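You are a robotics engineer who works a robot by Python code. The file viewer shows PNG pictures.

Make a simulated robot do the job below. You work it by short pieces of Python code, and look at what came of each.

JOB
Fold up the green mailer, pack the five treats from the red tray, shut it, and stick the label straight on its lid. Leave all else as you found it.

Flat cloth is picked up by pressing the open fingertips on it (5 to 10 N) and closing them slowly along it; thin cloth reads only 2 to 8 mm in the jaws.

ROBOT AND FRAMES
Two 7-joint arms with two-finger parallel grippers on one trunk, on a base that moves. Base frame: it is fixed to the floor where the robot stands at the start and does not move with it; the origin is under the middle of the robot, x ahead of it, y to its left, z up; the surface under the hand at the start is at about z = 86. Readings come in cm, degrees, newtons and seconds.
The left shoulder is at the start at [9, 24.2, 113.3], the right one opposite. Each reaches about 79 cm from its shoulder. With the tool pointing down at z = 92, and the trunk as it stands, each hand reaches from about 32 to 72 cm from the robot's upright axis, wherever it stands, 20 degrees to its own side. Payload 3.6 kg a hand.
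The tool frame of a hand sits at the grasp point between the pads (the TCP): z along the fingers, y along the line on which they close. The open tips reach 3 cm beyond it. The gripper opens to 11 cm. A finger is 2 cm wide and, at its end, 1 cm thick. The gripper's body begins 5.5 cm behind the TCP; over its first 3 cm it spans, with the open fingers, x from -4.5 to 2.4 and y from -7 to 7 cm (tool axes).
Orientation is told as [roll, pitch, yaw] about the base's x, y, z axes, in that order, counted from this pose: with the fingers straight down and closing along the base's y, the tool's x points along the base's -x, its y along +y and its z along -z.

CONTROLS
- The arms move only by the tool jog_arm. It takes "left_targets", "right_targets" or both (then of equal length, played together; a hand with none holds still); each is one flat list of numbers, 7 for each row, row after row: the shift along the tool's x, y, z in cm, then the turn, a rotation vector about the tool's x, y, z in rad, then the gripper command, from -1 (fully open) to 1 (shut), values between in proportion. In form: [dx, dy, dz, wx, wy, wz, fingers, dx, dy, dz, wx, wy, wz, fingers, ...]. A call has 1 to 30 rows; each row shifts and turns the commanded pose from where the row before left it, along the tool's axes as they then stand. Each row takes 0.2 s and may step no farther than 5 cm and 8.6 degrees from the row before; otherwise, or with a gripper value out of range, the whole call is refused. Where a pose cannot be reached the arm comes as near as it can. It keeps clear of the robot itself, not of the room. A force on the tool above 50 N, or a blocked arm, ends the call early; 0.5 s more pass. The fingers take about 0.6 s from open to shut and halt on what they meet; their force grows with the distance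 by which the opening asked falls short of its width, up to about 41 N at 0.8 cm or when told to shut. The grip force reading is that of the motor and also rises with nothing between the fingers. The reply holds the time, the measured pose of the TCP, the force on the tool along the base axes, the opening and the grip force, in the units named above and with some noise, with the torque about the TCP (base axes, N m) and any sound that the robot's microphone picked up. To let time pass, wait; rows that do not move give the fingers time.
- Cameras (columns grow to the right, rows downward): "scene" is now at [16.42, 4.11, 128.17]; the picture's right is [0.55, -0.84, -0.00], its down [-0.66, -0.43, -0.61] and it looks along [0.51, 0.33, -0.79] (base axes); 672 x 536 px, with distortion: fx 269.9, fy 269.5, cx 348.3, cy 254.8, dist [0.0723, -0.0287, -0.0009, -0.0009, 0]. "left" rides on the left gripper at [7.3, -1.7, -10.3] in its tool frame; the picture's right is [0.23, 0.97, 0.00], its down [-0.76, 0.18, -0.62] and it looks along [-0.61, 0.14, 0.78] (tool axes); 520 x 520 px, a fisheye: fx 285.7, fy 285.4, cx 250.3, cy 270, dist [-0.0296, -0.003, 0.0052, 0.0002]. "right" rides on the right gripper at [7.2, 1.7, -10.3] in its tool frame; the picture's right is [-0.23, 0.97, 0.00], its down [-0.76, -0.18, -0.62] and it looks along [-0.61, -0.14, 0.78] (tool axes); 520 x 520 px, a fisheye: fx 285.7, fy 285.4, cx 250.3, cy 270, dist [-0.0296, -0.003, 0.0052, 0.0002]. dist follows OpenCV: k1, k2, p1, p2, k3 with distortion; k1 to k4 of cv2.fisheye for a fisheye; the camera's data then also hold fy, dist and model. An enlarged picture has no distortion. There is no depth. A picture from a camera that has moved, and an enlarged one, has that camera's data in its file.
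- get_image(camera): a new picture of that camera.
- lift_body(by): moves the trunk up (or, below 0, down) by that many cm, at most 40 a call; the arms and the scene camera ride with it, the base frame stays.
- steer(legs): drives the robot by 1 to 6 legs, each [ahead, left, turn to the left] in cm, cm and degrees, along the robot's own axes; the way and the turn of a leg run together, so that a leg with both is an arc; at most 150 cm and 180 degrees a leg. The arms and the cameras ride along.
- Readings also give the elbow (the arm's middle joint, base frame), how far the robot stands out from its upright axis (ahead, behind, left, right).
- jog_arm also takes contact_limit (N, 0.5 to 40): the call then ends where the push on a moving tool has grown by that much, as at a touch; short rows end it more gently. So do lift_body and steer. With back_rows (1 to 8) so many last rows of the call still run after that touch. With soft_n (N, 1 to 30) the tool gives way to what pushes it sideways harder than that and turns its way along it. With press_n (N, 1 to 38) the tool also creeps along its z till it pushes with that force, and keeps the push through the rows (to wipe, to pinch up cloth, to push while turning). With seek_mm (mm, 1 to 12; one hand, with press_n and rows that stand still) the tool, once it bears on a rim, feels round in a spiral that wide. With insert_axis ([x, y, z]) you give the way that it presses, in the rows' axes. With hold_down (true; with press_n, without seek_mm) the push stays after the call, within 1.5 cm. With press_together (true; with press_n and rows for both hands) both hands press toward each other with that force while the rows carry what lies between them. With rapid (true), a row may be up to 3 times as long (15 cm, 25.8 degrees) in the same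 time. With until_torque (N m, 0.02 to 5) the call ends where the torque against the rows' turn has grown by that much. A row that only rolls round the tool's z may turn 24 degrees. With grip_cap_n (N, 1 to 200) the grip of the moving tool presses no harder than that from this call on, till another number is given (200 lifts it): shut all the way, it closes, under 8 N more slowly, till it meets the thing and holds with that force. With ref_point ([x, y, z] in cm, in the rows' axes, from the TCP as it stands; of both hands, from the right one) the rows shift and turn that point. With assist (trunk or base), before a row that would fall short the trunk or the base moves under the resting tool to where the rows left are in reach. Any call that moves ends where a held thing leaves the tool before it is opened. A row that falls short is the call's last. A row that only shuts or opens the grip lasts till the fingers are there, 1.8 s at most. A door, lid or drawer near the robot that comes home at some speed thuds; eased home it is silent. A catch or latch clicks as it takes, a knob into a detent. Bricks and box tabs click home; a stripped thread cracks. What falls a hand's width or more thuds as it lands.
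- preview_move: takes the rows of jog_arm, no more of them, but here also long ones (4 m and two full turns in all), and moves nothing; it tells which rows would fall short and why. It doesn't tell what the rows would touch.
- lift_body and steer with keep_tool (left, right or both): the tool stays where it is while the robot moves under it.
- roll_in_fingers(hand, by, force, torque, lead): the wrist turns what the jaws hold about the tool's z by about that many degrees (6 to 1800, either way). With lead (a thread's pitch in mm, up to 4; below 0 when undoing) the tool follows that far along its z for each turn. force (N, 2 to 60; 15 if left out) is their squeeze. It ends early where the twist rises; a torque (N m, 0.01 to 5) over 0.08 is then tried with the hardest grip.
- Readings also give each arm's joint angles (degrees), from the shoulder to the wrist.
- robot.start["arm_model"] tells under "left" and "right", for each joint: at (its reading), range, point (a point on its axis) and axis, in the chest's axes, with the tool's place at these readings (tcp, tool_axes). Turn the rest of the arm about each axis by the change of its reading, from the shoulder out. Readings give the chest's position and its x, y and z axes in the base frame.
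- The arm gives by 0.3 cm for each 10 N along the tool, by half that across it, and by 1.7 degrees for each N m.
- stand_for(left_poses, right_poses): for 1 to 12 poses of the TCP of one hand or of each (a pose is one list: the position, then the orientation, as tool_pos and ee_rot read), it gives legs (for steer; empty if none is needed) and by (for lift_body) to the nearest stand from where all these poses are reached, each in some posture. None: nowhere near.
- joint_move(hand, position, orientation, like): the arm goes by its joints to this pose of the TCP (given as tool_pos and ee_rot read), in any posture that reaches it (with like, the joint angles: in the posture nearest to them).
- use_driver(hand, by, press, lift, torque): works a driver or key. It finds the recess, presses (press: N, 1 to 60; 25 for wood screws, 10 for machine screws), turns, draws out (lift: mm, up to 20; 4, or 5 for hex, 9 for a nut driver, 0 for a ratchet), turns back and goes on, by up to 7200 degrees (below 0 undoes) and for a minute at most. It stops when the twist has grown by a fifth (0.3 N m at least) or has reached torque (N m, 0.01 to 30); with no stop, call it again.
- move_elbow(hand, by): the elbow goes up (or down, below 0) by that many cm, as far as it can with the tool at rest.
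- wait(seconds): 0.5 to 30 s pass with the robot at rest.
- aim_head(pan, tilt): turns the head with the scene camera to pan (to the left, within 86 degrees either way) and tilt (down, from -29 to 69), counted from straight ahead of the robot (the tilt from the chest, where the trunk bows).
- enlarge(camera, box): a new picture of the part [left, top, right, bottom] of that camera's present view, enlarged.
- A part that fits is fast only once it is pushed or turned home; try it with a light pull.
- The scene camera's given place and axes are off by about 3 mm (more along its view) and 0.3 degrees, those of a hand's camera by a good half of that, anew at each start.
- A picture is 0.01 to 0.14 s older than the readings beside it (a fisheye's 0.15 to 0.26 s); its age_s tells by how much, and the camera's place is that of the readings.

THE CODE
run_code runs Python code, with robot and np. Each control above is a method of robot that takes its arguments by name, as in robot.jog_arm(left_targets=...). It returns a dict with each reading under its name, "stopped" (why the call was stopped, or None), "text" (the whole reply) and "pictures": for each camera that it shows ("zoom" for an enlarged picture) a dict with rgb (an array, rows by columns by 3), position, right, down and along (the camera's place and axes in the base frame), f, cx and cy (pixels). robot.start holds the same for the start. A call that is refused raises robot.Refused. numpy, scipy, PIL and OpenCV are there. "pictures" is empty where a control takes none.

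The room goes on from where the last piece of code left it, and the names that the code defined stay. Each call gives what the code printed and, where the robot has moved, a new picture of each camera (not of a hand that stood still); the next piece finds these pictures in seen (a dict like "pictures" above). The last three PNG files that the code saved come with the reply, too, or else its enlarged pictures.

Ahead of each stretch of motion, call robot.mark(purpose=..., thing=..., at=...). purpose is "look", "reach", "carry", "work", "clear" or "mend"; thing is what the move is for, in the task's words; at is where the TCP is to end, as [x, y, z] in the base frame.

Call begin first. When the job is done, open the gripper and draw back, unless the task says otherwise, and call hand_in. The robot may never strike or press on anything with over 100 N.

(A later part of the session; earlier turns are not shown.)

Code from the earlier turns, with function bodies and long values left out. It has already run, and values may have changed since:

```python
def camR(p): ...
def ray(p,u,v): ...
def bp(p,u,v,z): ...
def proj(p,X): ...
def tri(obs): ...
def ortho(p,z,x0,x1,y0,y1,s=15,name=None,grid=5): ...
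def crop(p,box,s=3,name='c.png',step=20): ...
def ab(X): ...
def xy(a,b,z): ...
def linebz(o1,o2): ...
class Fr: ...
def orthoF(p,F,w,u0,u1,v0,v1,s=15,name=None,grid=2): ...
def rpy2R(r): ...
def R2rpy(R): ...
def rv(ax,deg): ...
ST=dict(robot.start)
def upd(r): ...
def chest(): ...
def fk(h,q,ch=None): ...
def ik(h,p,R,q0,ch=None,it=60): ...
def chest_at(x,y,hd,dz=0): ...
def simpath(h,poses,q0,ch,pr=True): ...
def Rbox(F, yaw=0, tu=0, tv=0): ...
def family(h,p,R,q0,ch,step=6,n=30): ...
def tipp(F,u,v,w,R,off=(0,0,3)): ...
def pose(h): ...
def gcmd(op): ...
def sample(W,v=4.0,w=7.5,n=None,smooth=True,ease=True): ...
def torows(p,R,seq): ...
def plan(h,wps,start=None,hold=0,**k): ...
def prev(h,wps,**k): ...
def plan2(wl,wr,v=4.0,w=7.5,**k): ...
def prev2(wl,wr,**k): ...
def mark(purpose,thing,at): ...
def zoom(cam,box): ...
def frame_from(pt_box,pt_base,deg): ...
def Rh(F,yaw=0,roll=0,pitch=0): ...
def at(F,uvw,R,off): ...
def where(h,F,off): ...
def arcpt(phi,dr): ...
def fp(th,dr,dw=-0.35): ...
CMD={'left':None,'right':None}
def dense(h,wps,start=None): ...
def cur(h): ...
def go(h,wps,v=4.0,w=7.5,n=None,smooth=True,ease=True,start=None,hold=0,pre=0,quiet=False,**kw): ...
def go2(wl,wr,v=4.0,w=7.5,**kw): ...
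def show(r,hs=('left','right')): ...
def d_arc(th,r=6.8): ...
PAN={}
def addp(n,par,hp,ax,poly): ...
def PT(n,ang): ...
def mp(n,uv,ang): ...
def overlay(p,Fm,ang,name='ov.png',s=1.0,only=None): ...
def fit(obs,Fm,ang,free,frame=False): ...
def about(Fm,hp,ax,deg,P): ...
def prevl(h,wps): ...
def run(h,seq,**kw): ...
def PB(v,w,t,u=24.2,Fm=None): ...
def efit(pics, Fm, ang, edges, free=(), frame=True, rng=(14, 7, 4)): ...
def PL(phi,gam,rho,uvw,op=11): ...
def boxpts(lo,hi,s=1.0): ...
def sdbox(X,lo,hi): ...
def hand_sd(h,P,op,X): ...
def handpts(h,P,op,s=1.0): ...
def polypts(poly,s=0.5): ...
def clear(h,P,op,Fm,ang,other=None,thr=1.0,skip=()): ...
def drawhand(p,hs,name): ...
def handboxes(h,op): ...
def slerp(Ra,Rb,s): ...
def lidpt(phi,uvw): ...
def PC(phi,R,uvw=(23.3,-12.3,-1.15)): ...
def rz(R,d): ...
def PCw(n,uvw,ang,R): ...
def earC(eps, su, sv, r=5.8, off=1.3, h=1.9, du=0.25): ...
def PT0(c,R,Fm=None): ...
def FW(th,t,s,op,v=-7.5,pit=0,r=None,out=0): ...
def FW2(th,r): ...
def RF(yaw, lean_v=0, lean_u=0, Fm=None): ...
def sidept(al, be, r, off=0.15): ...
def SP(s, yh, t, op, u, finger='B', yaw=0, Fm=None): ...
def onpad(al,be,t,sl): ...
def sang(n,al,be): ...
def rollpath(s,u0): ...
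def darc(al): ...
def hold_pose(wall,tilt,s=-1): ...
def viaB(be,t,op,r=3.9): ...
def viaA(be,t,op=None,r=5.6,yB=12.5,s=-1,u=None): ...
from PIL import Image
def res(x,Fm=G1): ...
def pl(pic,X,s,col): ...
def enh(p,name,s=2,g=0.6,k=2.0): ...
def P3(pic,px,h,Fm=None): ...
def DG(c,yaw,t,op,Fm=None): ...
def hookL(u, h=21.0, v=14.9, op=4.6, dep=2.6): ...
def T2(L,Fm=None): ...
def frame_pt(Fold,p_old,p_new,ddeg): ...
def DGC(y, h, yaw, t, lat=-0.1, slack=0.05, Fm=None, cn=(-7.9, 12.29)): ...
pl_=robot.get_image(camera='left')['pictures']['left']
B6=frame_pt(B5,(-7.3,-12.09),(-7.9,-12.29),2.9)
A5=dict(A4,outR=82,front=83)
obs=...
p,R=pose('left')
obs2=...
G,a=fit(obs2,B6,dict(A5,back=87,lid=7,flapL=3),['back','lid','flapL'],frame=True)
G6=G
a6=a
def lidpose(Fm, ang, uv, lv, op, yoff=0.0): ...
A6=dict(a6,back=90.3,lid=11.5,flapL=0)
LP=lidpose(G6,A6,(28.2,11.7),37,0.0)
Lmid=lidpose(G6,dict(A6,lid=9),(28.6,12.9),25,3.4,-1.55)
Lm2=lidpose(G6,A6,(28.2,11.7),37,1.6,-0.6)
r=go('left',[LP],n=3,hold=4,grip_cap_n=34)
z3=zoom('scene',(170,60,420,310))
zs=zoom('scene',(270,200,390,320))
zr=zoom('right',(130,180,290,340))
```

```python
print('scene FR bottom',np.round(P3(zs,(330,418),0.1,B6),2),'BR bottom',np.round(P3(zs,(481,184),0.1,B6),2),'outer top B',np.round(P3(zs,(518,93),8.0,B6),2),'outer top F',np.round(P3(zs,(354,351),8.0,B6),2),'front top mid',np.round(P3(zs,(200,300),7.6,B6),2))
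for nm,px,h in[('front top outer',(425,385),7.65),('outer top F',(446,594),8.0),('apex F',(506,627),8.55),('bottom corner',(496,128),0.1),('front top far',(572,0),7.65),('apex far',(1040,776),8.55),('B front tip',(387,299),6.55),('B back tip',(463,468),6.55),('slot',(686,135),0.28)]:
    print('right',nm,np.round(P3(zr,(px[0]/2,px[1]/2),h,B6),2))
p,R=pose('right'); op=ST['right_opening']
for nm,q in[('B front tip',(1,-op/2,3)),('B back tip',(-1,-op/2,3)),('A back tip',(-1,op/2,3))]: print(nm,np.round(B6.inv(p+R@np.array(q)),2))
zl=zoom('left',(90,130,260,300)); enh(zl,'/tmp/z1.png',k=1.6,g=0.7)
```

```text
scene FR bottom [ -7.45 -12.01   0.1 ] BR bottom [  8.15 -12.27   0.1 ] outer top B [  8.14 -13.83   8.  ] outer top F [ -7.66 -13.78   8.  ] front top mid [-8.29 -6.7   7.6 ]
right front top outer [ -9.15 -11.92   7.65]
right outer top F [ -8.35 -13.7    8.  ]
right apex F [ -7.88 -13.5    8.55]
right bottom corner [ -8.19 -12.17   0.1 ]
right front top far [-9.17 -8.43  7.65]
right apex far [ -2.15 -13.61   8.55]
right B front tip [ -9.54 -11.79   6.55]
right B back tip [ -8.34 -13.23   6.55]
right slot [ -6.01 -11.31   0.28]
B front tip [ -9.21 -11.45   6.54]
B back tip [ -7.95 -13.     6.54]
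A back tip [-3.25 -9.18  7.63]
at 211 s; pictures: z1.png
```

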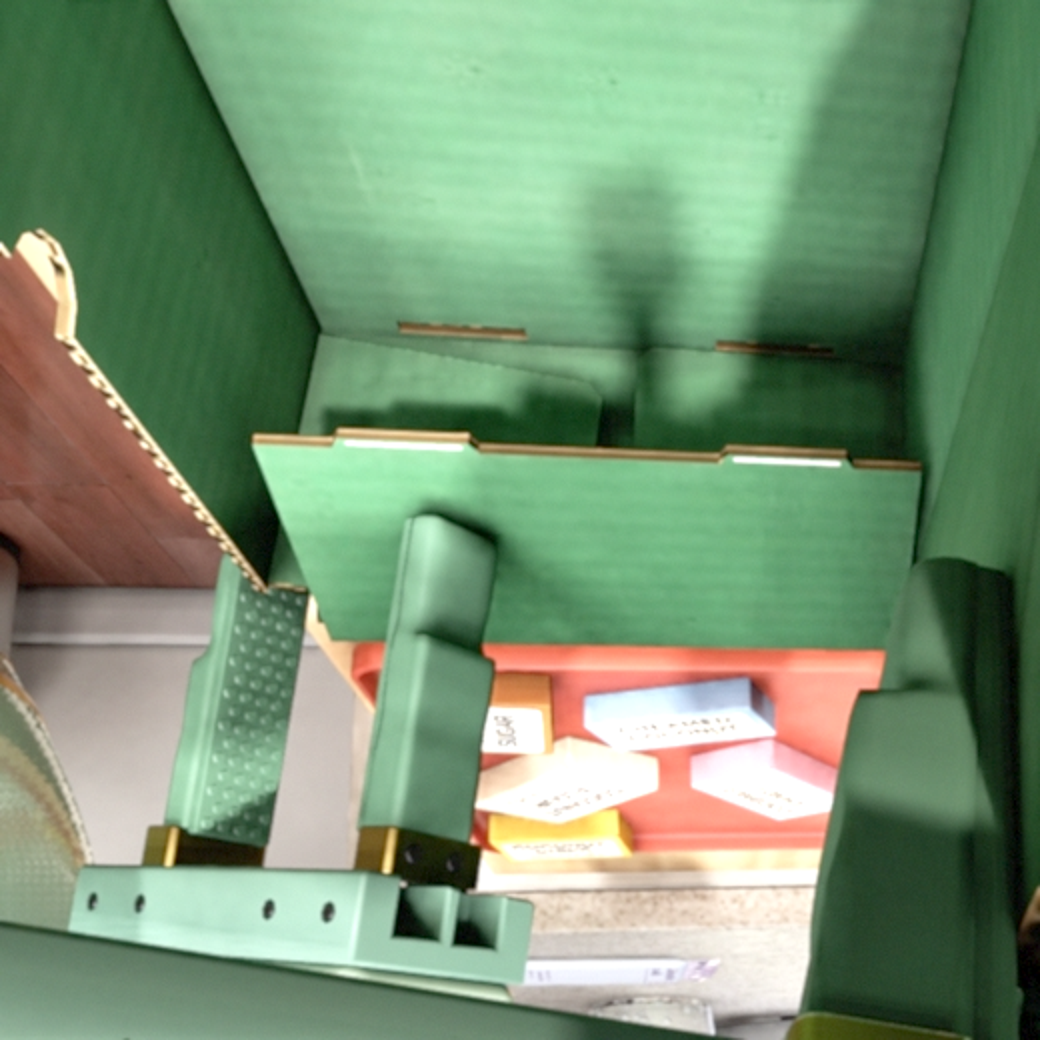

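```python
B7=frame_pt(B6,(-7.95,-11.97),(-7.9,-12.29),-0.7)
CMD['right']=None
c=where('right',B7,(-1,ST['right_opening']/2,3)); print('A',np.round(c,2),'B',np.round(where('right',B7,(0,-ST['right_opening']/2,3)),2))
def AB(cA,Bc,Fm=None):
    # A's back corner (u,y,h), B's pad-tip centre (u,y,h)
    a=0.7
    for i in range(20):
        cen=np.array([cA[0]-np.cos(a),cA[1]-np.sin(a)]); a=np.arctan2(cen[0]-Bc[0],Bc[1]-cen[1])
    dist=np.hypot(cen[0]-Bc[0],Bc[1]-cen[1]); t=np.degrees(np.arctan2(cA[2]-Bc[2],dist)); op=np.hypot(dist,cA[2]-Bc[2])
    print('yaw %.1f t %.1f op %.2f'%(-np.degrees(a),t,op),np.round(cA,2),Bc); return DG(cA,-np.degrees(a),t,op,Fm or B7)
def Ap(u,al,s,r,dh=0.05): y,h=sidept(al,180-al+s,r); return (u,y,h+dh)
uA=c[0]
W=[AB((uA,9.44,7.8),(-8.95,12.85,6.4)),AB((uA,9.44,7.9),(-8.6,13.1,5.5)),AB(Ap(uA,85.5,12,3.73),(-8.2,12.3,4.9)),AB(Ap(uA,89,20,3.8),(-7.92,12.05,4.2)),AB(Ap(uA,91,30,3.9),(-7.8,11.95,3.7))]
seq=prev('right',W,v=0.4,w=2.5)
simpath('right',[s[:2] for s in W[1::3]],ST['right_joint angles'],chest())
for w in W[1::3]: print(clear('right',w[:2],w[2],B7,dict(A6,front=88,outR=90,briR=60,innR=60),other=('left',pose('left'),0.3),thr=1.0,skip=('innR','outR','briR','fearR')))
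```

```text
A [-3.24 -9.44  7.63] B [ -8.52 -12.56   6.54]
yaw -50.5 t 12.0 op 6.73 [-3.24  9.44  7.8 ] (-8.95, 12.85, 6.4)
yaw -46.8 t 20.5 op 6.85 [-3.24  9.44  7.9 ] (-8.6, 13.1, 5.5)
yaw -44.0 t 25.2 op 6.76 [-3.24  8.59  7.78] (-8.2, 12.3, 4.9)
yaw -40.7 t 26.6 op 6.74 [-3.24  8.13  7.22] (-7.92, 12.05, 4.2)
yaw -39.6 t 25.2 op 6.58 [-3.24  8.    6.5 ] (-7.8, 11.95, 3.7)
right 13 rows: every row is in reach
right err 0.0 max 0.0 [ 103.   -0. -112.  106. -135.   79.  -19.] elbow [ 43.  -5. 124.] wrist [ 29.  18. 113.]
right err 0.0 max 0.0 [ 101.   -0. -114.  106. -141.   74.  -20.] elbow [ 43.  -5. 123.] wrist [ 29.  17. 111.]
[]
['fB/front 0.0', 'sB/front 1.0']
at 211 s; pictures: scene
```

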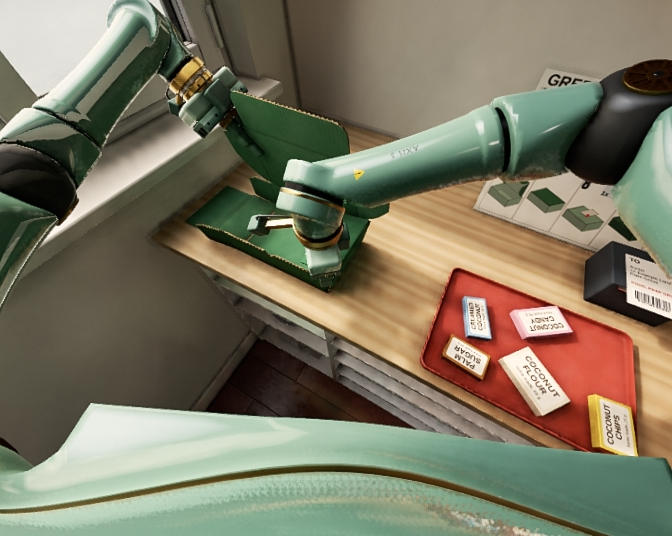

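```python
def fixop(w,op):
    p,R,o=w; return (p+R@np.array([0,(op-o)/2,0]),R,op)   # keeps finger B where it was
W=[AB((uA,9.44,7.63),(-8.95,12.85,6.3)),AB((uA,9.44,7.63),(-8.6,13.1,5.4)),AB((uA,9.2,7.85),(-8.5,12.85,5.3)),AB(Ap(uA,85.5,12,3.73),(-8.2,12.3,4.9)),AB(Ap(uA,89,20,3.8),(-7.92,12.05,4.2)),AB(Ap(uA,91,30,3.9),(-7.8,11.95,3.7))]
W=[fixop(w,6.72) for w in W]
mark('work','green mailer: right side wall, front wall upright',W[-1][0])
r=go('right',W,v=0.4,w=2.3,hold=2,contact_limit=11); show(r,('left',))
print('A',np.round(where('right',B7,(-1,ST['right_opening']/2,3)),2),'B',np.round(where('right',B7,(0,-ST['right_opening']/2,3)),2))
zs=zoom('scene',(270,200,390,320)); Image.fromarray(zs['rgb']).save('/tmp/z2.png')
zr=zoom('right',(110,150,330,370)); Image.fromarray(zr['rgb']).resize((1040,1040),Image.BICUBIC).save('/tmp/z1.png')
zl=zoom('left',(90,130,260,300)); _=enh(zl,'/tmp/z3.png',k=1.6,g=0.7)
```

```text
yaw -50.5 t 11.4 op 6.71 [-3.24  9.44  7.63] (-8.95, 12.85, 6.3)
yaw -46.8 t 19.2 op 6.79 [-3.24  9.44  7.63] (-8.6, 13.1, 5.4)
yaw -46.3 t 22.0 op 6.82 [-3.24  9.2   7.85] (-8.5, 12.85, 5.3)
yaw -44.0 t 25.2 op 6.76 [-3.24  8.59  7.78] (-8.2, 12.3, 4.9)
yaw -40.7 t 26.6 op 6.74 [-3.24  8.13  7.22] (-7.92, 12.05, 4.2)
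yaw -39.6 t 25.2 op 6.58 [-3.24  8.    6.5 ] (-7.8, 11.95, 3.7)
t 213.5 stopped: stopped in row 12 (right hand): the force on the tool changed by as much as was asked; the commanded pose now lies on the row's line, as far along as the tool got
  right [37.69, 14.64, 94.79] [25.5, 0.1, -54.9] F [-1.4, -0.7, 0.7] T [-0.05, -0.01, 0.0] op 6.76 gf 0.9 
     q [102.3, 0.2, -113.8, 108.4, -141.9, 76.7, -16.9] elb [ 43.  -5. 124.]
  * stops so far 1, the hardest at 53 N
   rows 15 miss [-0.49 -0.55  0.85] 2.4 deg
t 213.5 stopped: stopped in row 12 (right hand): the force on the tool changed by as much as was asked; the commanded pose now lies on the row's line, as far along as the tool got
  left [54.98, 33.81, 106.4] [14.7, -35.8, -111.7] F [1.0, 1.6, 0.4] T [-0.04, 0.1, 0.08] op 0.25 gf 32.0 
     q [80.4, 31.4, -51.2, 51.6, 140.2, -121.6, -56.1] elb [ 15.  48. 116.]
  * stops so far 1, the hardest at 53 N
A [-3.38 -8.67  7.44] B [ -8.21 -12.54   4.53]
at 213 s; pictures: scene, right, z2.png, z1.png, z3.png
```

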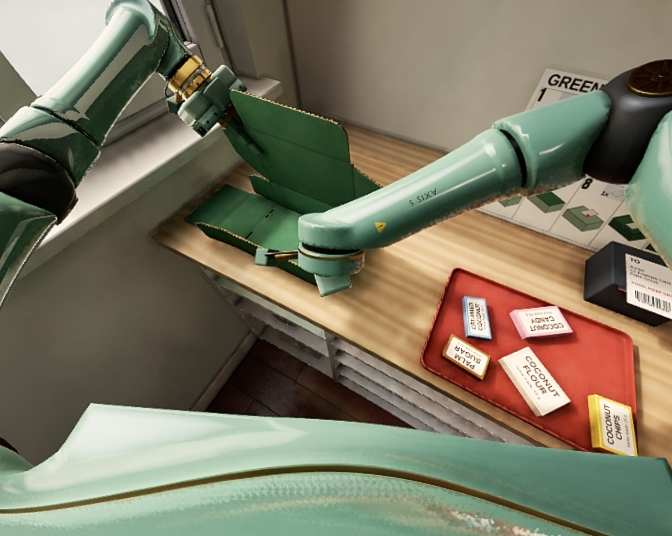

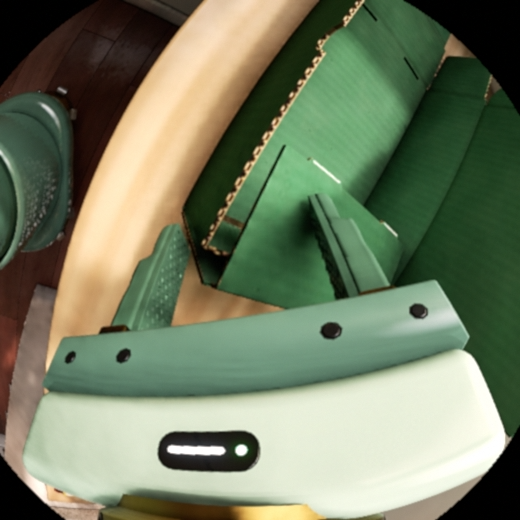

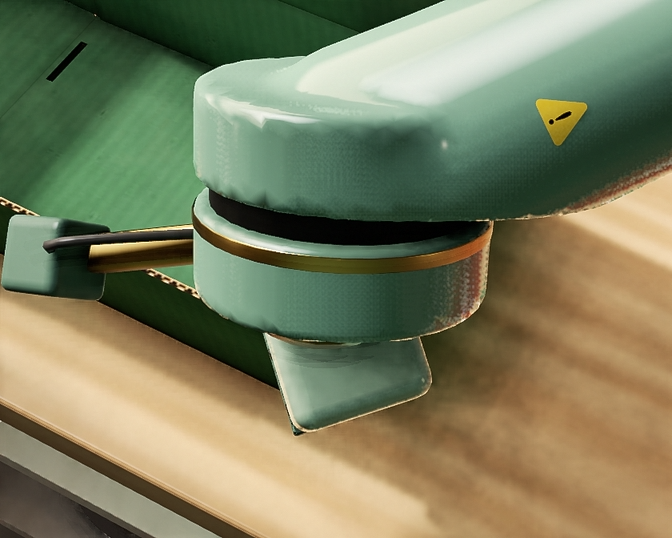

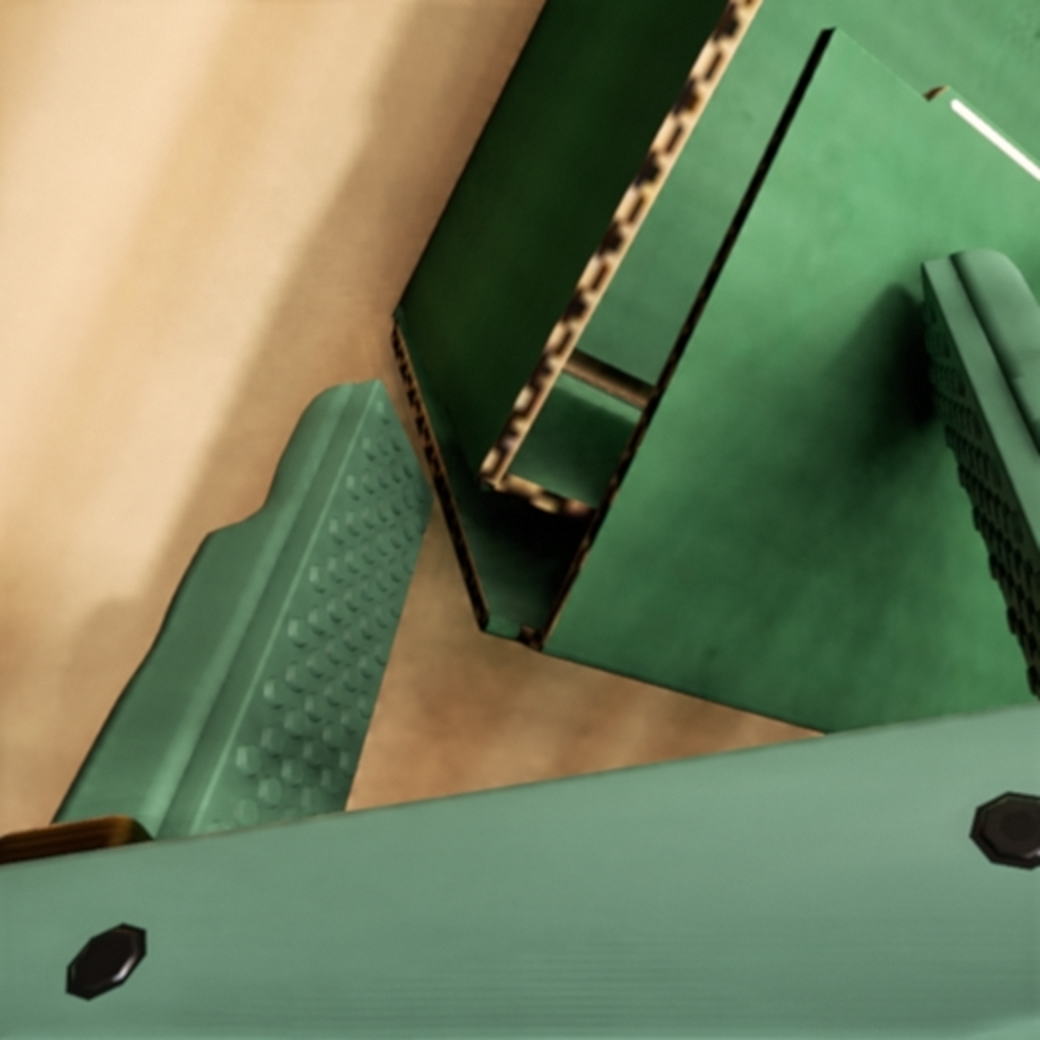

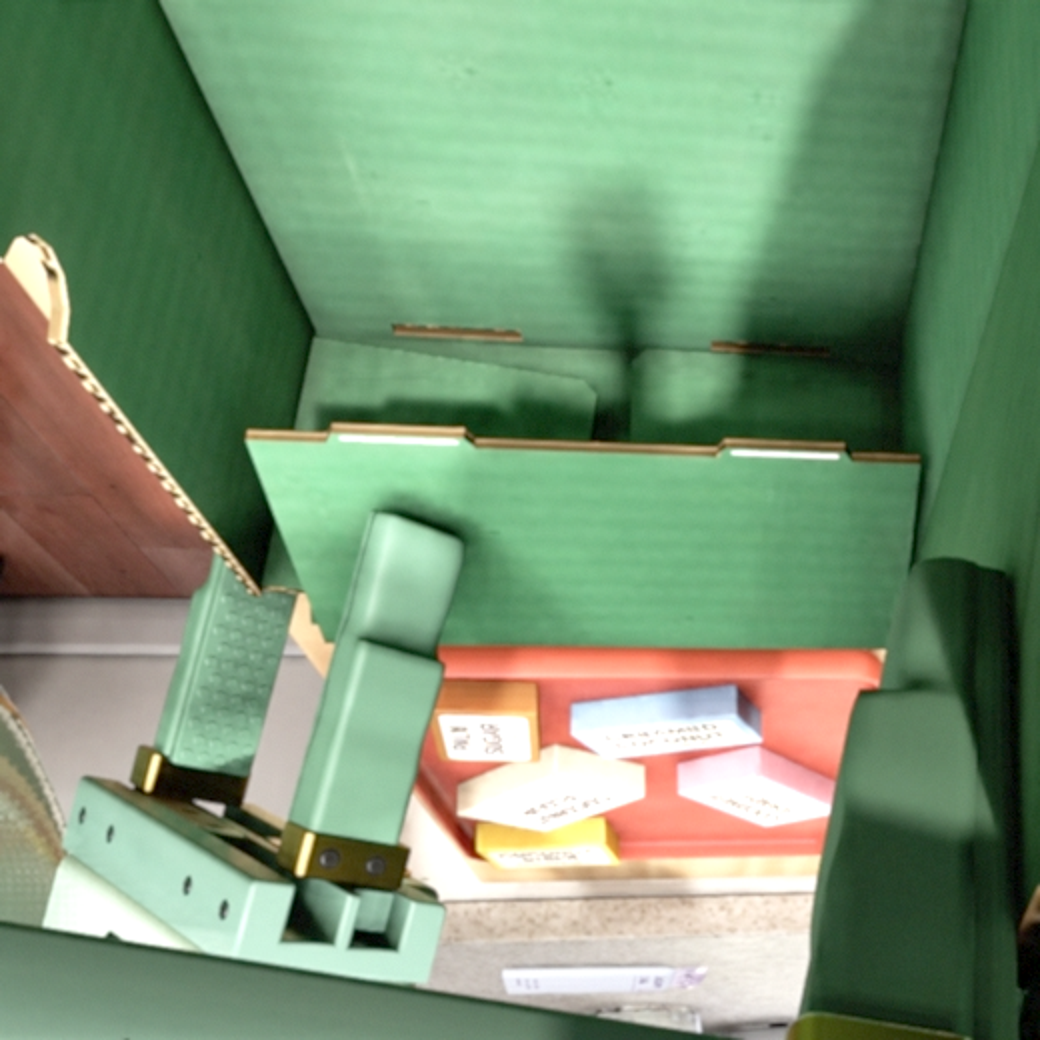

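```python
p,R=pose('right'); op=ST['right_opening']
for nm,q,px in[('B front tip',(1,-op/2,3),(379,379)),('B back tip',(-1,-op/2,3),(433,490)),('A front tip',(1,op/2,3),(921,263))]:
    X=B7.inv(p+R@np.array(q)); print(nm,np.round(X,2),'seen at',np.round(P3(zr,(px[0]/2,px[1]/2),X[2],B7),2))
for nm,px,h in[('front top outer',(480,474),7.65),('outer top F',(482,628),8.0),('apex F',(542,649),8.55),('bottom corner',(392,322),0.1),('front bottom far',(546,0),0.1),('front top far',(728,0),7.65),('apex far',(828,735),8.55),('end F',(836,28),6.9),('tab',(945,86),6.8)]:
    print('right',nm,np.round(P3(zr,(px[0]/2,px[1]/2),h,B7),2))
zq=zoom('right',(165,205,245,295)); _=enh(zq,'/tmp/z1.png',k=2.2,g=0.7)
zl2=zoom('left',(195,175,255,255)); _=enh(zl2,'/tmp/z2.png',k=2.0,g=0.7)
```

```text
B front tip [ -8.95 -11.87   4.53] seen at [ -9.17 -12.22   4.53]
B back tip [ -7.47 -13.2    4.53] seen at [ -7.78 -13.4    4.53]
A front tip [-4.87 -7.33  7.44] seen at [-4.81 -7.51  7.44]
right front top outer [ -8.8  -12.     7.65]
right outer top F [ -8.03 -13.63   8.  ]
right apex F [ -7.53 -13.42   8.55]
right bottom corner [ -7.8  -12.34   0.1 ]
right front bottom far [-7.88 -6.75  0.1 ]
right front top far [-8.86 -6.54  7.65]
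right apex far [ -2.69 -13.46   8.55]
right end F [-7.18 -5.93  6.9 ]
right tab [-5.41 -5.64  6.8 ]
at 213 s; pictures: z1.png, z2.png
```

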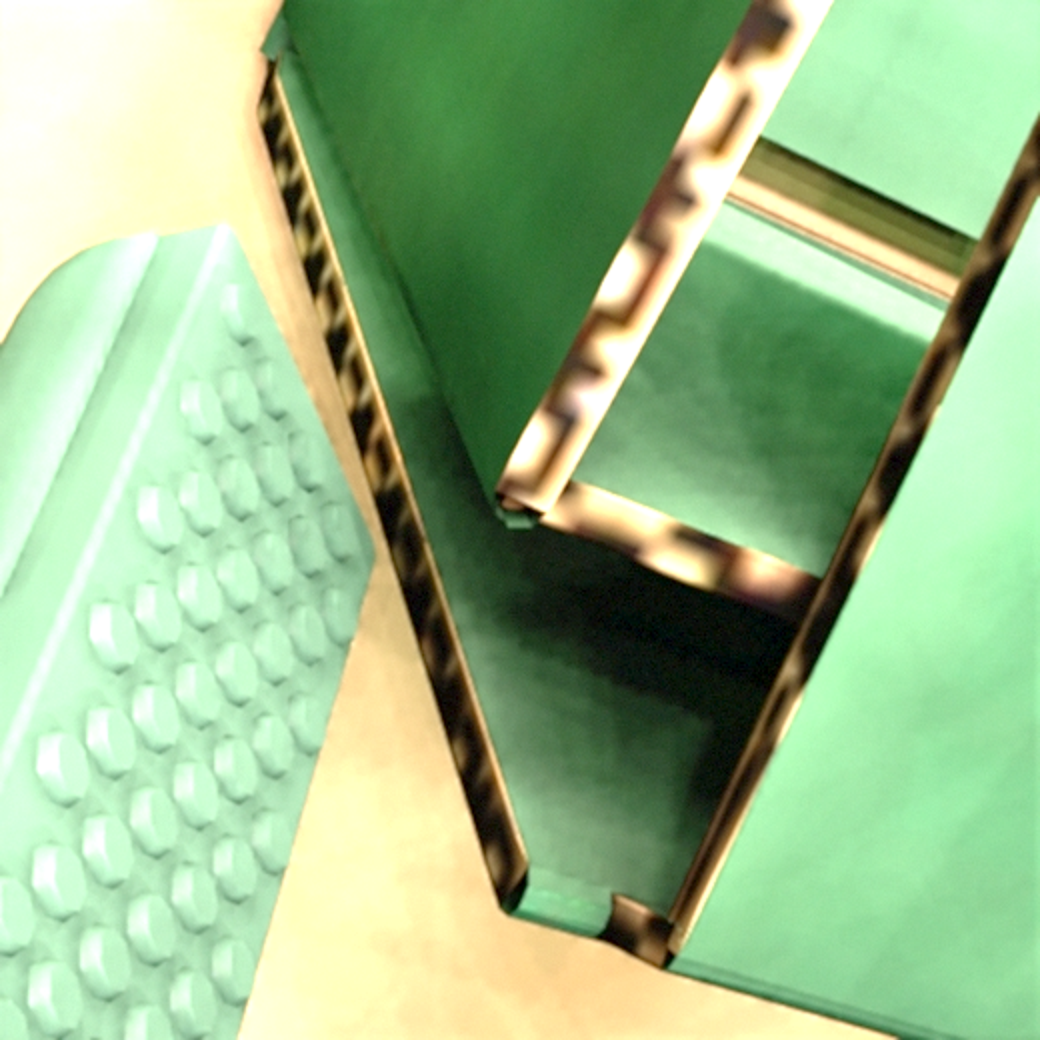

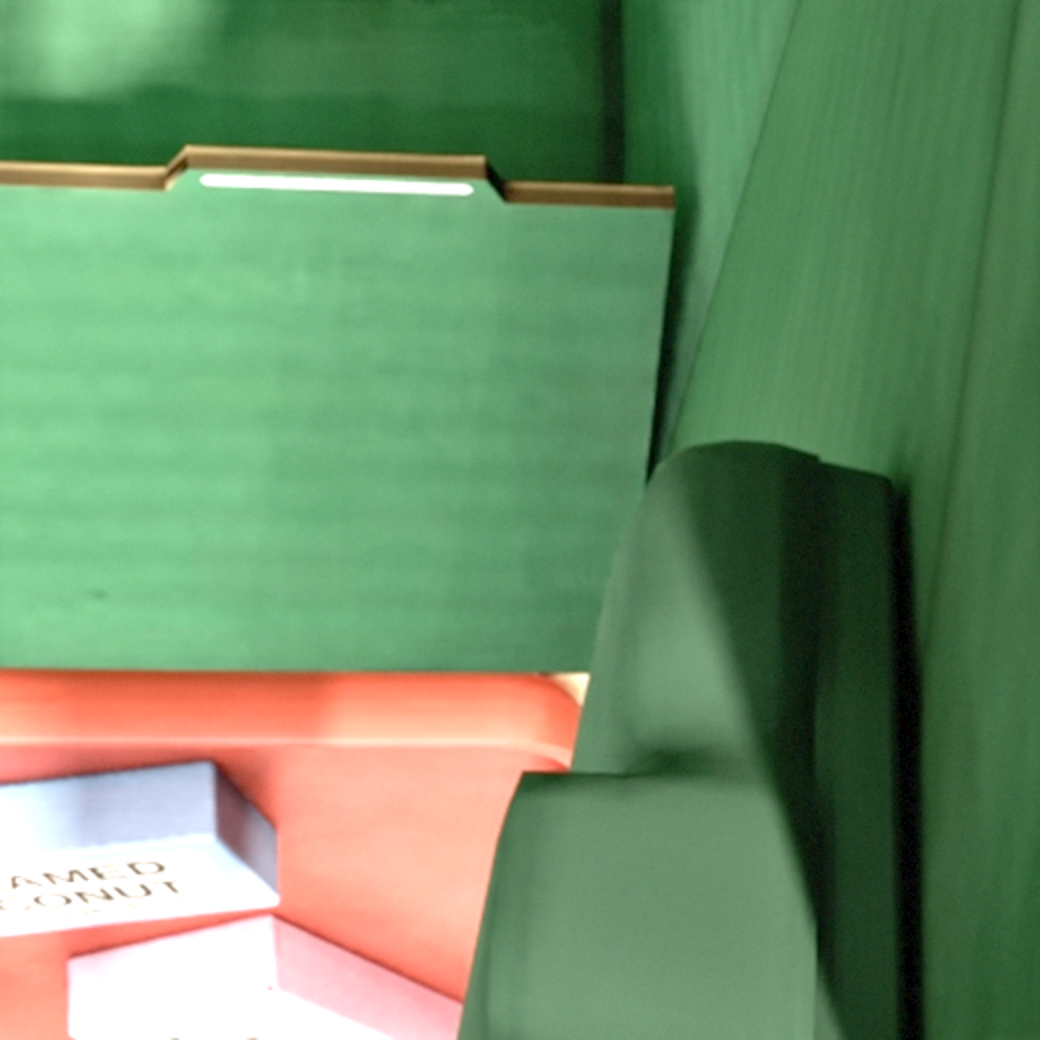

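```python
B8=frame_pt(B7,(-7.75,-12.07),(-7.9,-12.29),0.6)
CMD['right']=None
c=where('right',B8,(-1,ST['right_opening']/2,3)); b=where('right',B8,(0,-ST['right_opening']/2,3)); print('A',np.round(c,2),'B',np.round(b,2))
uA=c[0]
W=[fixop(AB((uA+0.05,8.2,7.5),(-8.25,12.25,4.25),B8),6.72)]
mark('work','green mailer: right side wall, front wall upright',W[-1][0])
r=go('right',W,n=5,hold=3)
def rep(Fm):
    print('A',np.round(where('right',Fm,(-1,ST['right_opening']/2,3)),2),'B',np.round(where('right',Fm,(0,-ST['right_opening']/2,3)),2),'F right',np.round(Fm.R.T@np.array(ST['right_mean force']),1),'F left',np.round(Fm.R.T@np.array(ST['left_mean force']),1),'left',ST['left_tool_pos'],ST['left_ee_rot'])
rep(B8)
zr=zoom('right',(110,150,330,370)); Image.fromarray(zr['rgb']).resize((1040,1040),Image.BICUBIC).save('/tmp/z1.png')
zl=zoom('left',(90,130,260,300)); _=enh(zl,'/tmp/z3.png',k=1.6,g=0.7)
```

```text
A [-3.5  -8.94  7.44] B [ -8.37 -12.75   4.53]
yaw -40.7 t 27.7 op 7.00 [-3.45  8.2   7.5 ] (-8.25, 12.25, 4.25)
t 215.1 stopped: None
  right [37.71, 14.86, 94.71] [27.1, 0.0, -53.4] F [-3.2, -3.8, 2.0] T [-0.17, 0.16, -0.04] op 6.79 gf 2.2 
     q [102.1, 0.1, -114.3, 108.9, -144.0, 75.9, -16.5] elb [ 43.  -6. 124.]
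  * left_mean force [2.64, 2.99, 1.18]
  * right_mean force [-3.4, -4.47, 1.68]
  * stops so far 1, the hardest at 53 N
   rows 8 miss [-0.02 -0.19  0.14] 0.7 deg
A [-3.56 -8.59  7.49] B [ -8.29 -12.49   4.39] F right [-2.4 -5.1  1.7] F left [1.9 3.5 1.2] left [54.96, 33.83, 106.41] [15.0, -35.6, -111.9]
at 215 s; pictures: scene, z1.png, z3.png
```

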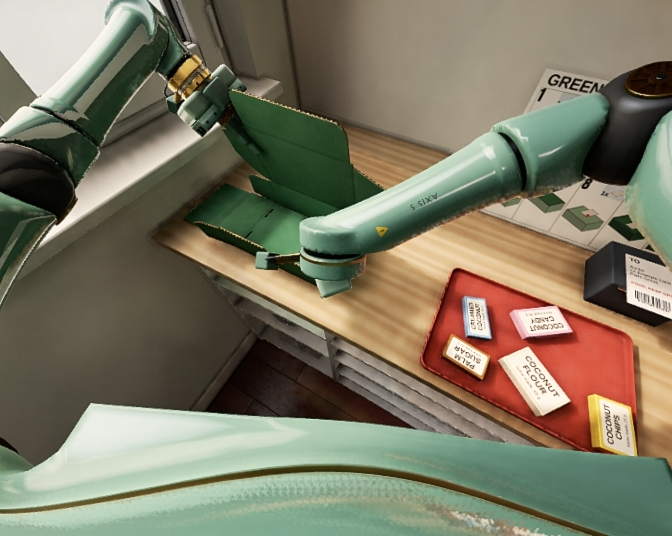

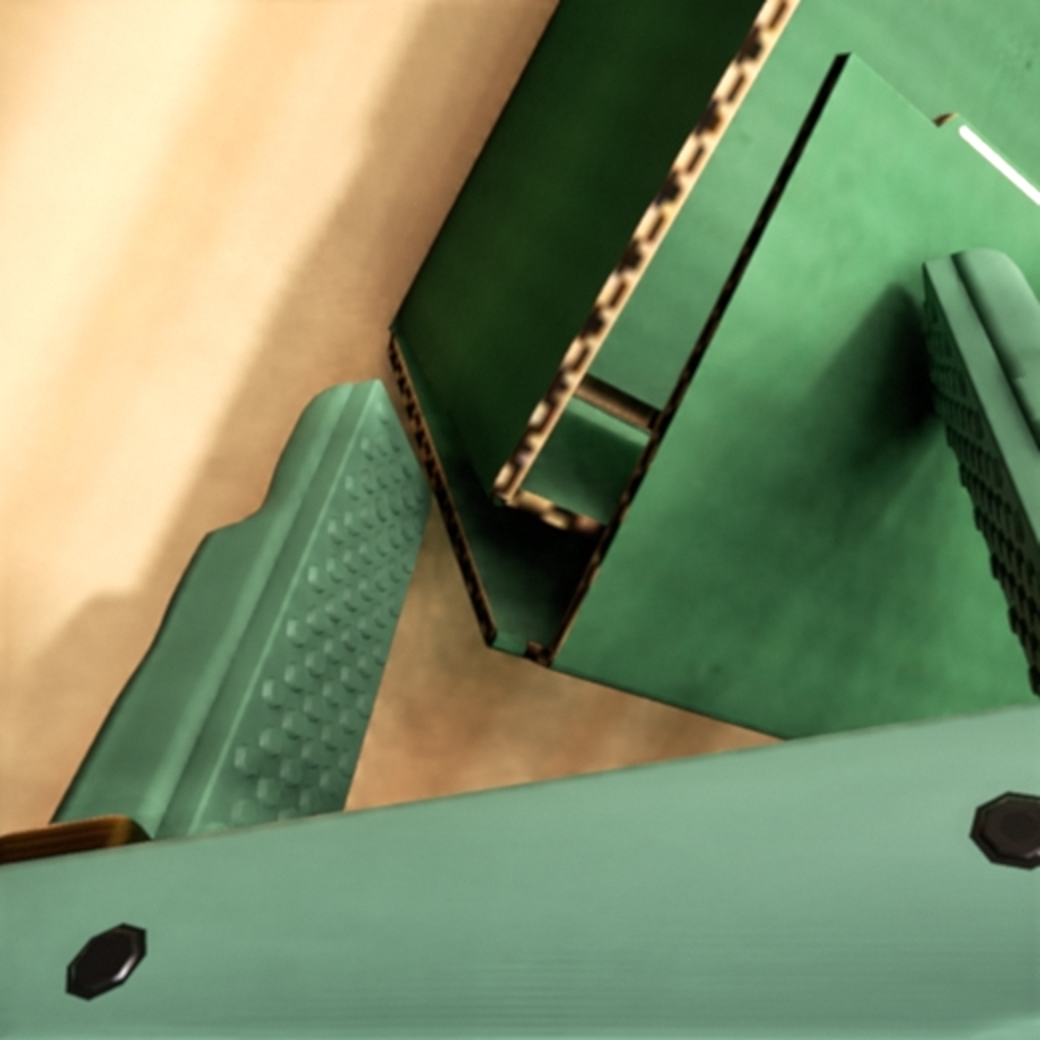

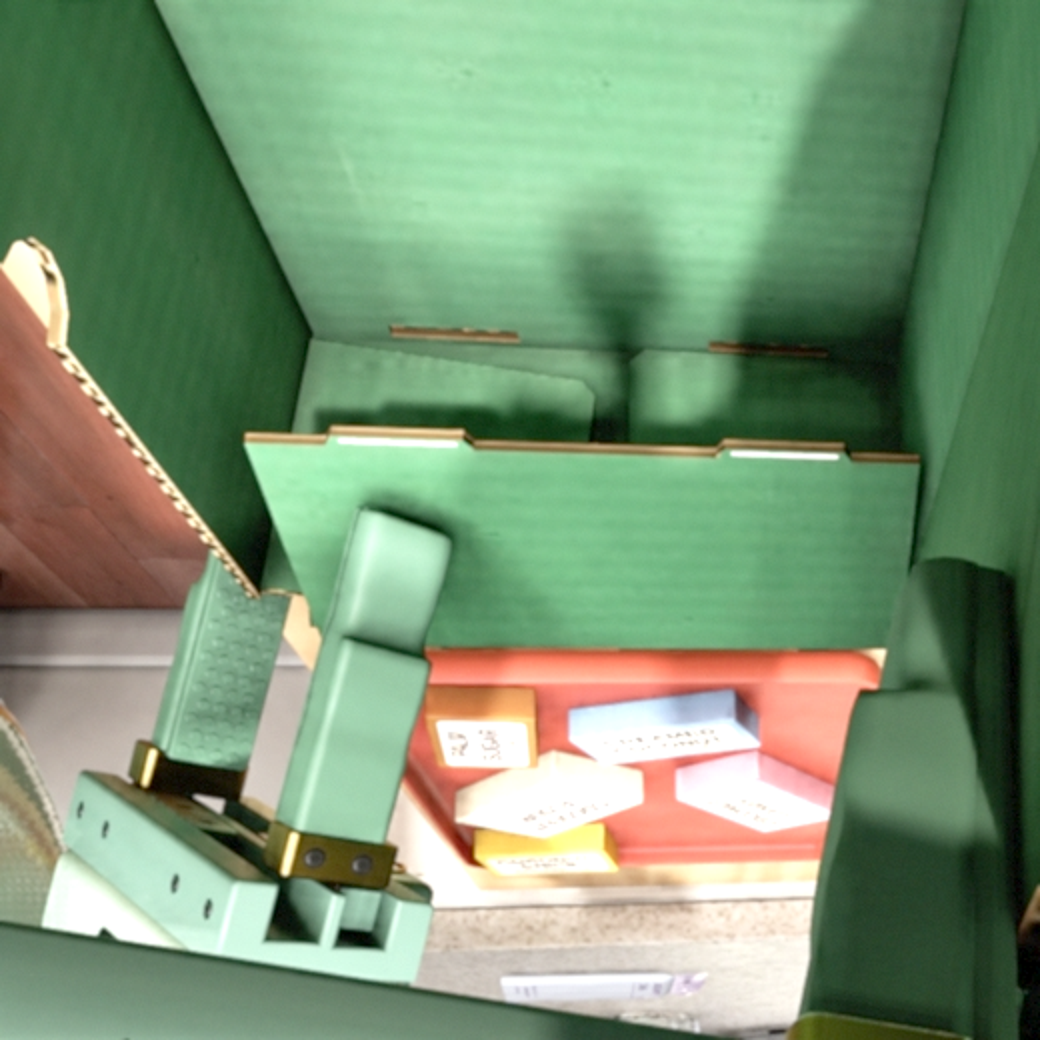

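```python
CMD['left']=None
PLc=pose('left')
def lidmove(P,Fm,dback,dlid):
    Q=about(Fm,(7.9,0,8.0),(0,-1,0),dlid,P); return about(Fm,(7.9,0,0.2),(0,-1,0),dback,Q)
Q=lidmove(PLc,B8,-2.8,-3.0); print(np.round(B8.inv(PLc[0]),2),np.round(B8.inv(Q[0]),2))
prev('left',[(Q[0],Q[1],0.0)],n=5)
mark('mend','green mailer: ease the back wall off the inner panel',Q[0])
r=go('left',[(Q[0],Q[1],0.0)],n=6,hold=3); rep(B8)
zr=zoom('right',(110,150,330,370)); Image.fromarray(zr['rgb']).resize((1040,1040),Image.BICUBIC).save('/tmp/z1.png')
zl=zoom('left',(90,130,260,300)); _=enh(zl,'/tmp/z3.png',k=1.6,g=0.7)
```

```text
[ 5.6  10.98 20.31] [ 7.24 10.98 20.47]
left 5 rows: every row is in reach
t 217.1 stopped: None
  left [56.58, 33.36, 106.7] [7.8, -36.3, -108.0] F [1.9, 2.5, 1.3] T [0.04, -0.04, -0.08] op 0.25 gf 32.5 
     q [86.9, 22.9, -54.2, 33.8, 142.4, -129.7, -55.9] elb [ 19.  45. 119.]
  * left_mean force [1.67, 2.42, 0.71]
  * right_mean force [-1.59, -2.21, 1.55]
  * stops so far 1, the hardest at 53 N
   rows 9 miss [ 0.02 -0.12  0.13] 0.3 deg
A [-3.48 -8.53  7.52] B [ -8.19 -12.4    4.39] F right [-1.1 -2.5  1.6] F left [1.1 2.7 0.7] left [56.58, 33.36, 106.7] [7.8, -36.3, -108.0]
at 217 s; pictures: scene, left, z1.png, z3.png
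```

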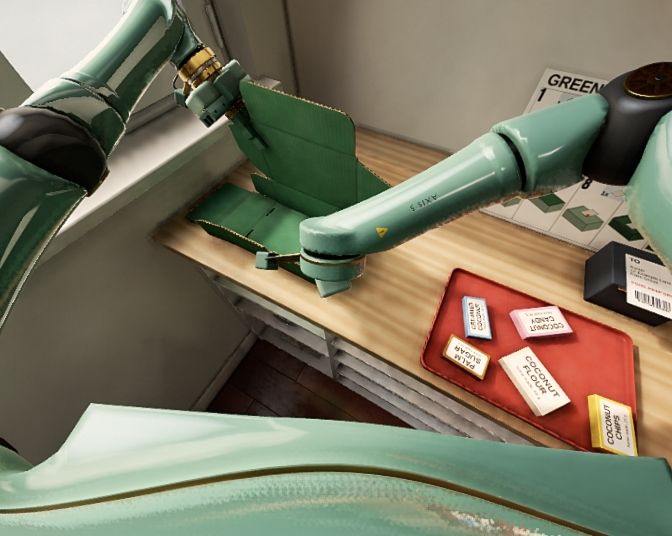

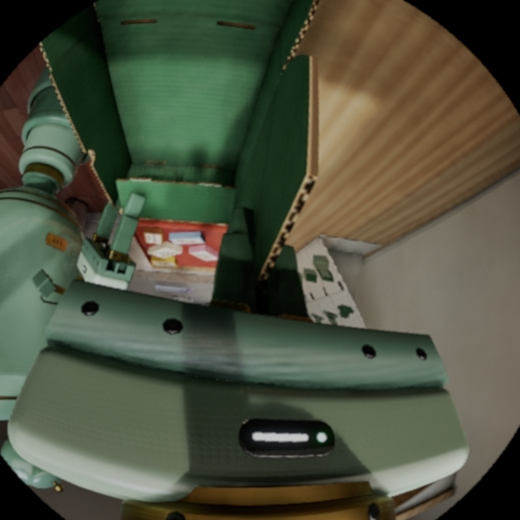

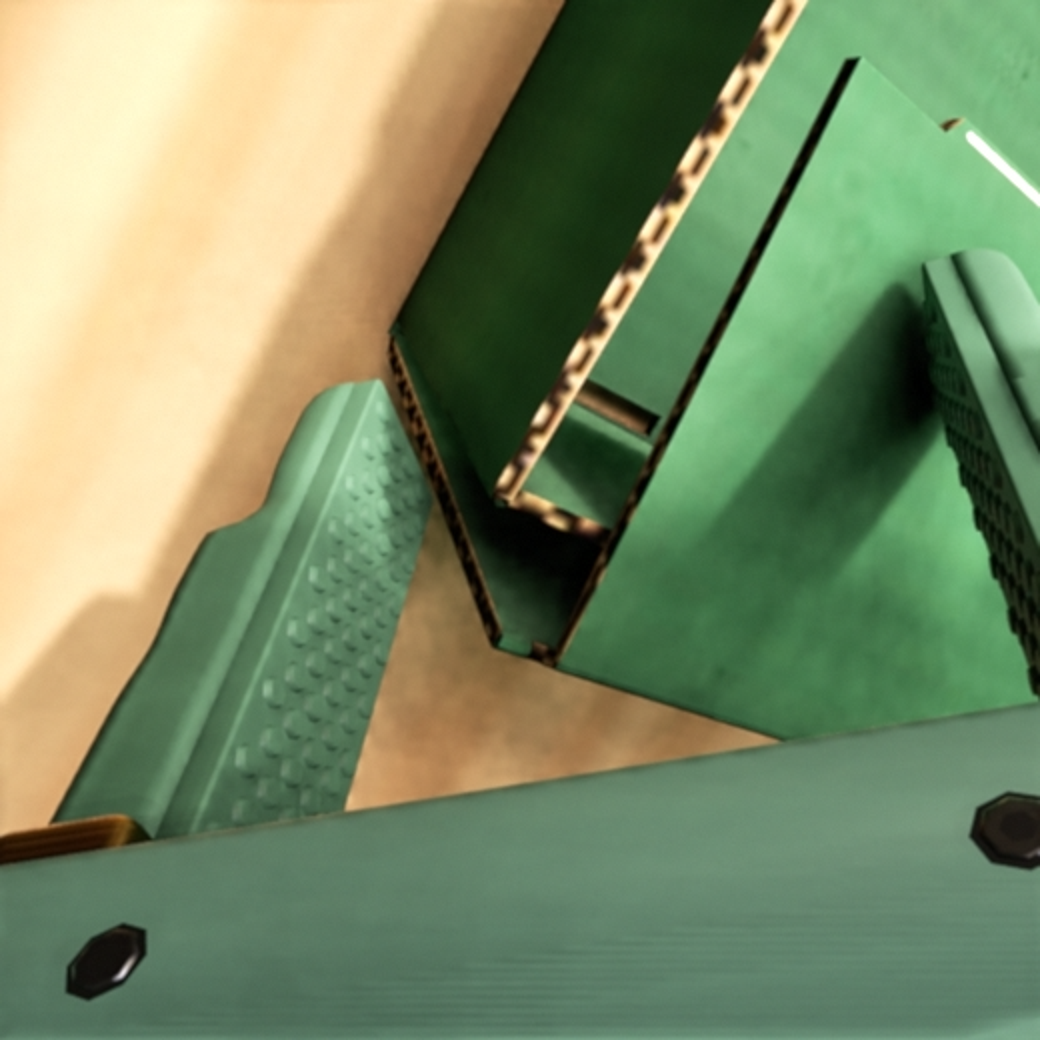

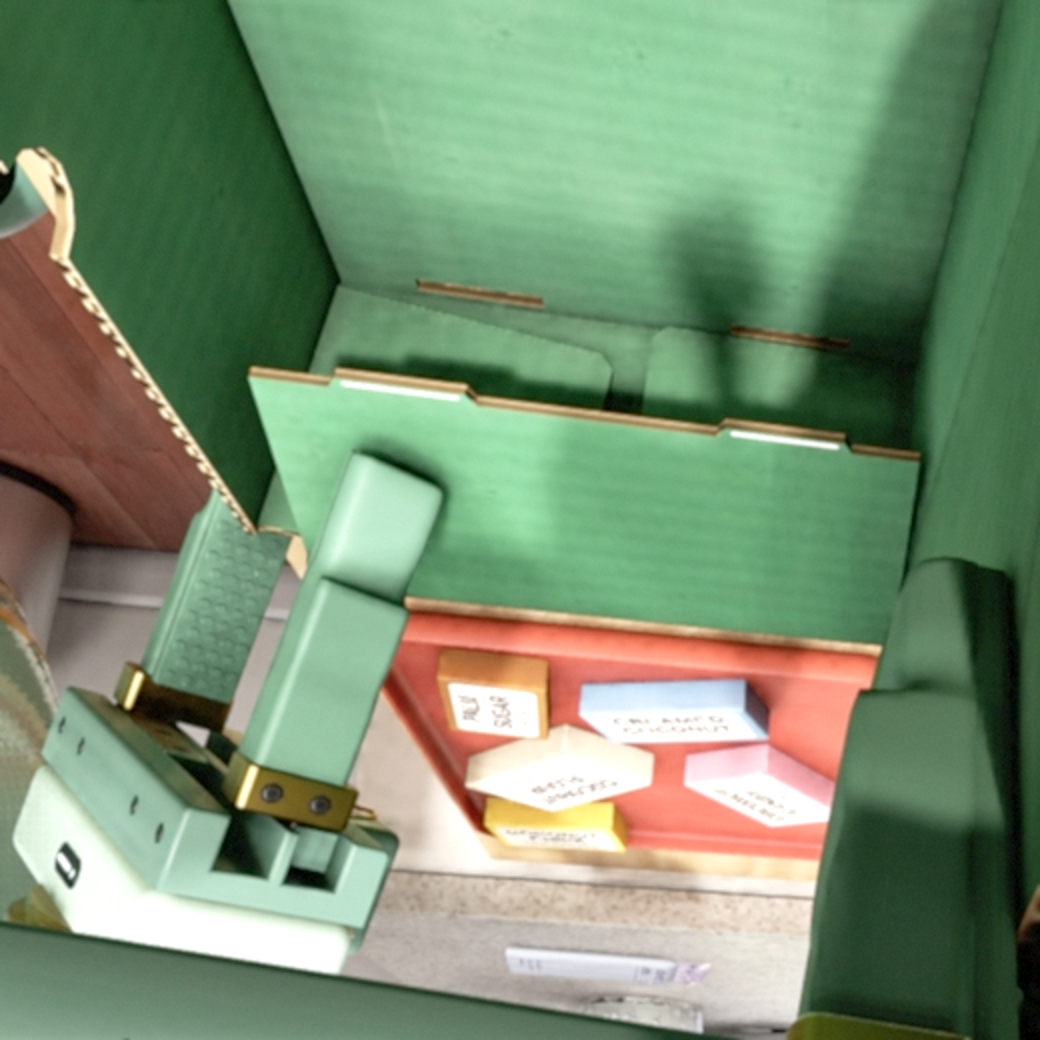

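```python
p,R=pose('right'); op=ST['right_opening']
X=B8.inv(p+R@np.array([1,-op/2,3])); off=X-P3(zr,(379/2,379/2),X[2],B8); X2=B8.inv(p+R@np.array([-1,-op/2,3])); off=(off+X2-P3(zr,(433/2,490/2),X2[2],B8))/2; print('cam offset',np.round(off,2))
M={}
for nm,px,h in[('front top outer',(494,494),7.65),('outer top F',(497,646),8.0),('apex F',(557,666),8.55),('bottom corner',(389,338),0.2),('front top far',(772,0),7.65),('apex far',(782,740),8.55)]:
    M[nm]=P3(zr,(px[0]/2,px[1]/2),h,B8)+off*(0.8 if h>5 else 1.1); print(nm,np.round(M[nm],2))
```

```text
cam offset [0.27 0.14 0.  ]
front top outer [ -8.45 -11.82   7.65]
outer top F [ -7.65 -13.42   8.  ]
apex F [ -7.16 -13.21   8.55]
bottom corner [ -7.42 -12.01   0.2 ]
front top far [-8.37 -5.96  7.65]
apex far [ -3.29 -13.33   8.55]
at 217 s; pictures: none, as the robot has not moved
```

```python
B9=frame_pt(B8,(-7.58,-12.08),(-7.9,-12.29),-0.8)
CMD['right']=None
c=where('right',B9,(-1,ST['right_opening']/2,3)); b=where('right',B9,(0,-ST['right_opening']/2,3)); print('A',np.round(c,2),'B',np.round(b,2))
uA,yA=c[0],-c[1]
W=[AB((uA-0.05,yA+0.15,7.55),(-8.6,12.95,4.8),B9),AB((uA,yA+0.1,7.55),(-8.5,13.35,6.8),B9),AB((uA,yA-1.0,7.45),(-8.33,12.15,5.9),B9),AB((uA+0.35,yA-1.3,6.7),(-7.55,11.92,4.9),B9)]
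W=[fixop(w,6.72) for w in W]
mark('work','green mailer: right side wall, front wall upright',W[-1][0])
r=go('right',W,v=0.4,w=3.0,hold=3); rep(B9)
zr=zoom('right',(110,150,330,370)); Image.fromarray(zr['rgb']).resize((1040,1040),Image.BICUBIC).save('/tmp/z1.png')
zl=zoom('left',(90,130,260,300)); _=enh(zl,'/tmp/z3.png',k=1.6,g=0.7)
```

```text
A [-3.85 -8.68  7.52] B [ -8.51 -12.61   4.39]
yaw -39.5 t 24.0 op 6.75 [-3.9   8.83  7.55] (-8.6, 12.95, 4.8)
yaw -36.7 t 6.6 op 6.49 [-3.85  8.78  7.55] (-8.5, 13.35, 6.8)
yaw -35.9 t 13.9 op 6.44 [-3.85  7.68  7.45] (-8.33, 12.15, 5.9)
yaw -32.3 t 16.7 op 6.26 [-3.5   7.38  6.7 ] (-7.55, 11.92, 4.9)
t 220.7 stopped: None
  right [39.0, 16.2, 94.92] [16.4, 0.1, -45.5] F [-4.4, -1.8, 5.3] T [-0.15, 0.18, -0.09] op 6.78 gf 1.5 
     q [101.8, -0.9, -111.4, 97.6, -124.1, 72.2, -40.2] elb [ 43.  -5. 124.]
  * left_mean force [2.25, 2.56, 0.49]
  * right_mean force [-4.92, -2.4, 6.02]
  * stops so far 1, the hardest at 53 N
   rows 18 miss [-0.26  0.14  0.08] 0.3 deg
A [-3.54 -6.92  6.9 ] B [ -7.87 -11.88   4.98] F right [-4.2 -3.5  6. ] F left [1.6 3.  0.5] left [56.58, 33.4, 106.67] [8.1, -36.2, -107.8]
at 221 s; pictures: scene, right, z1.png, z3.png
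```

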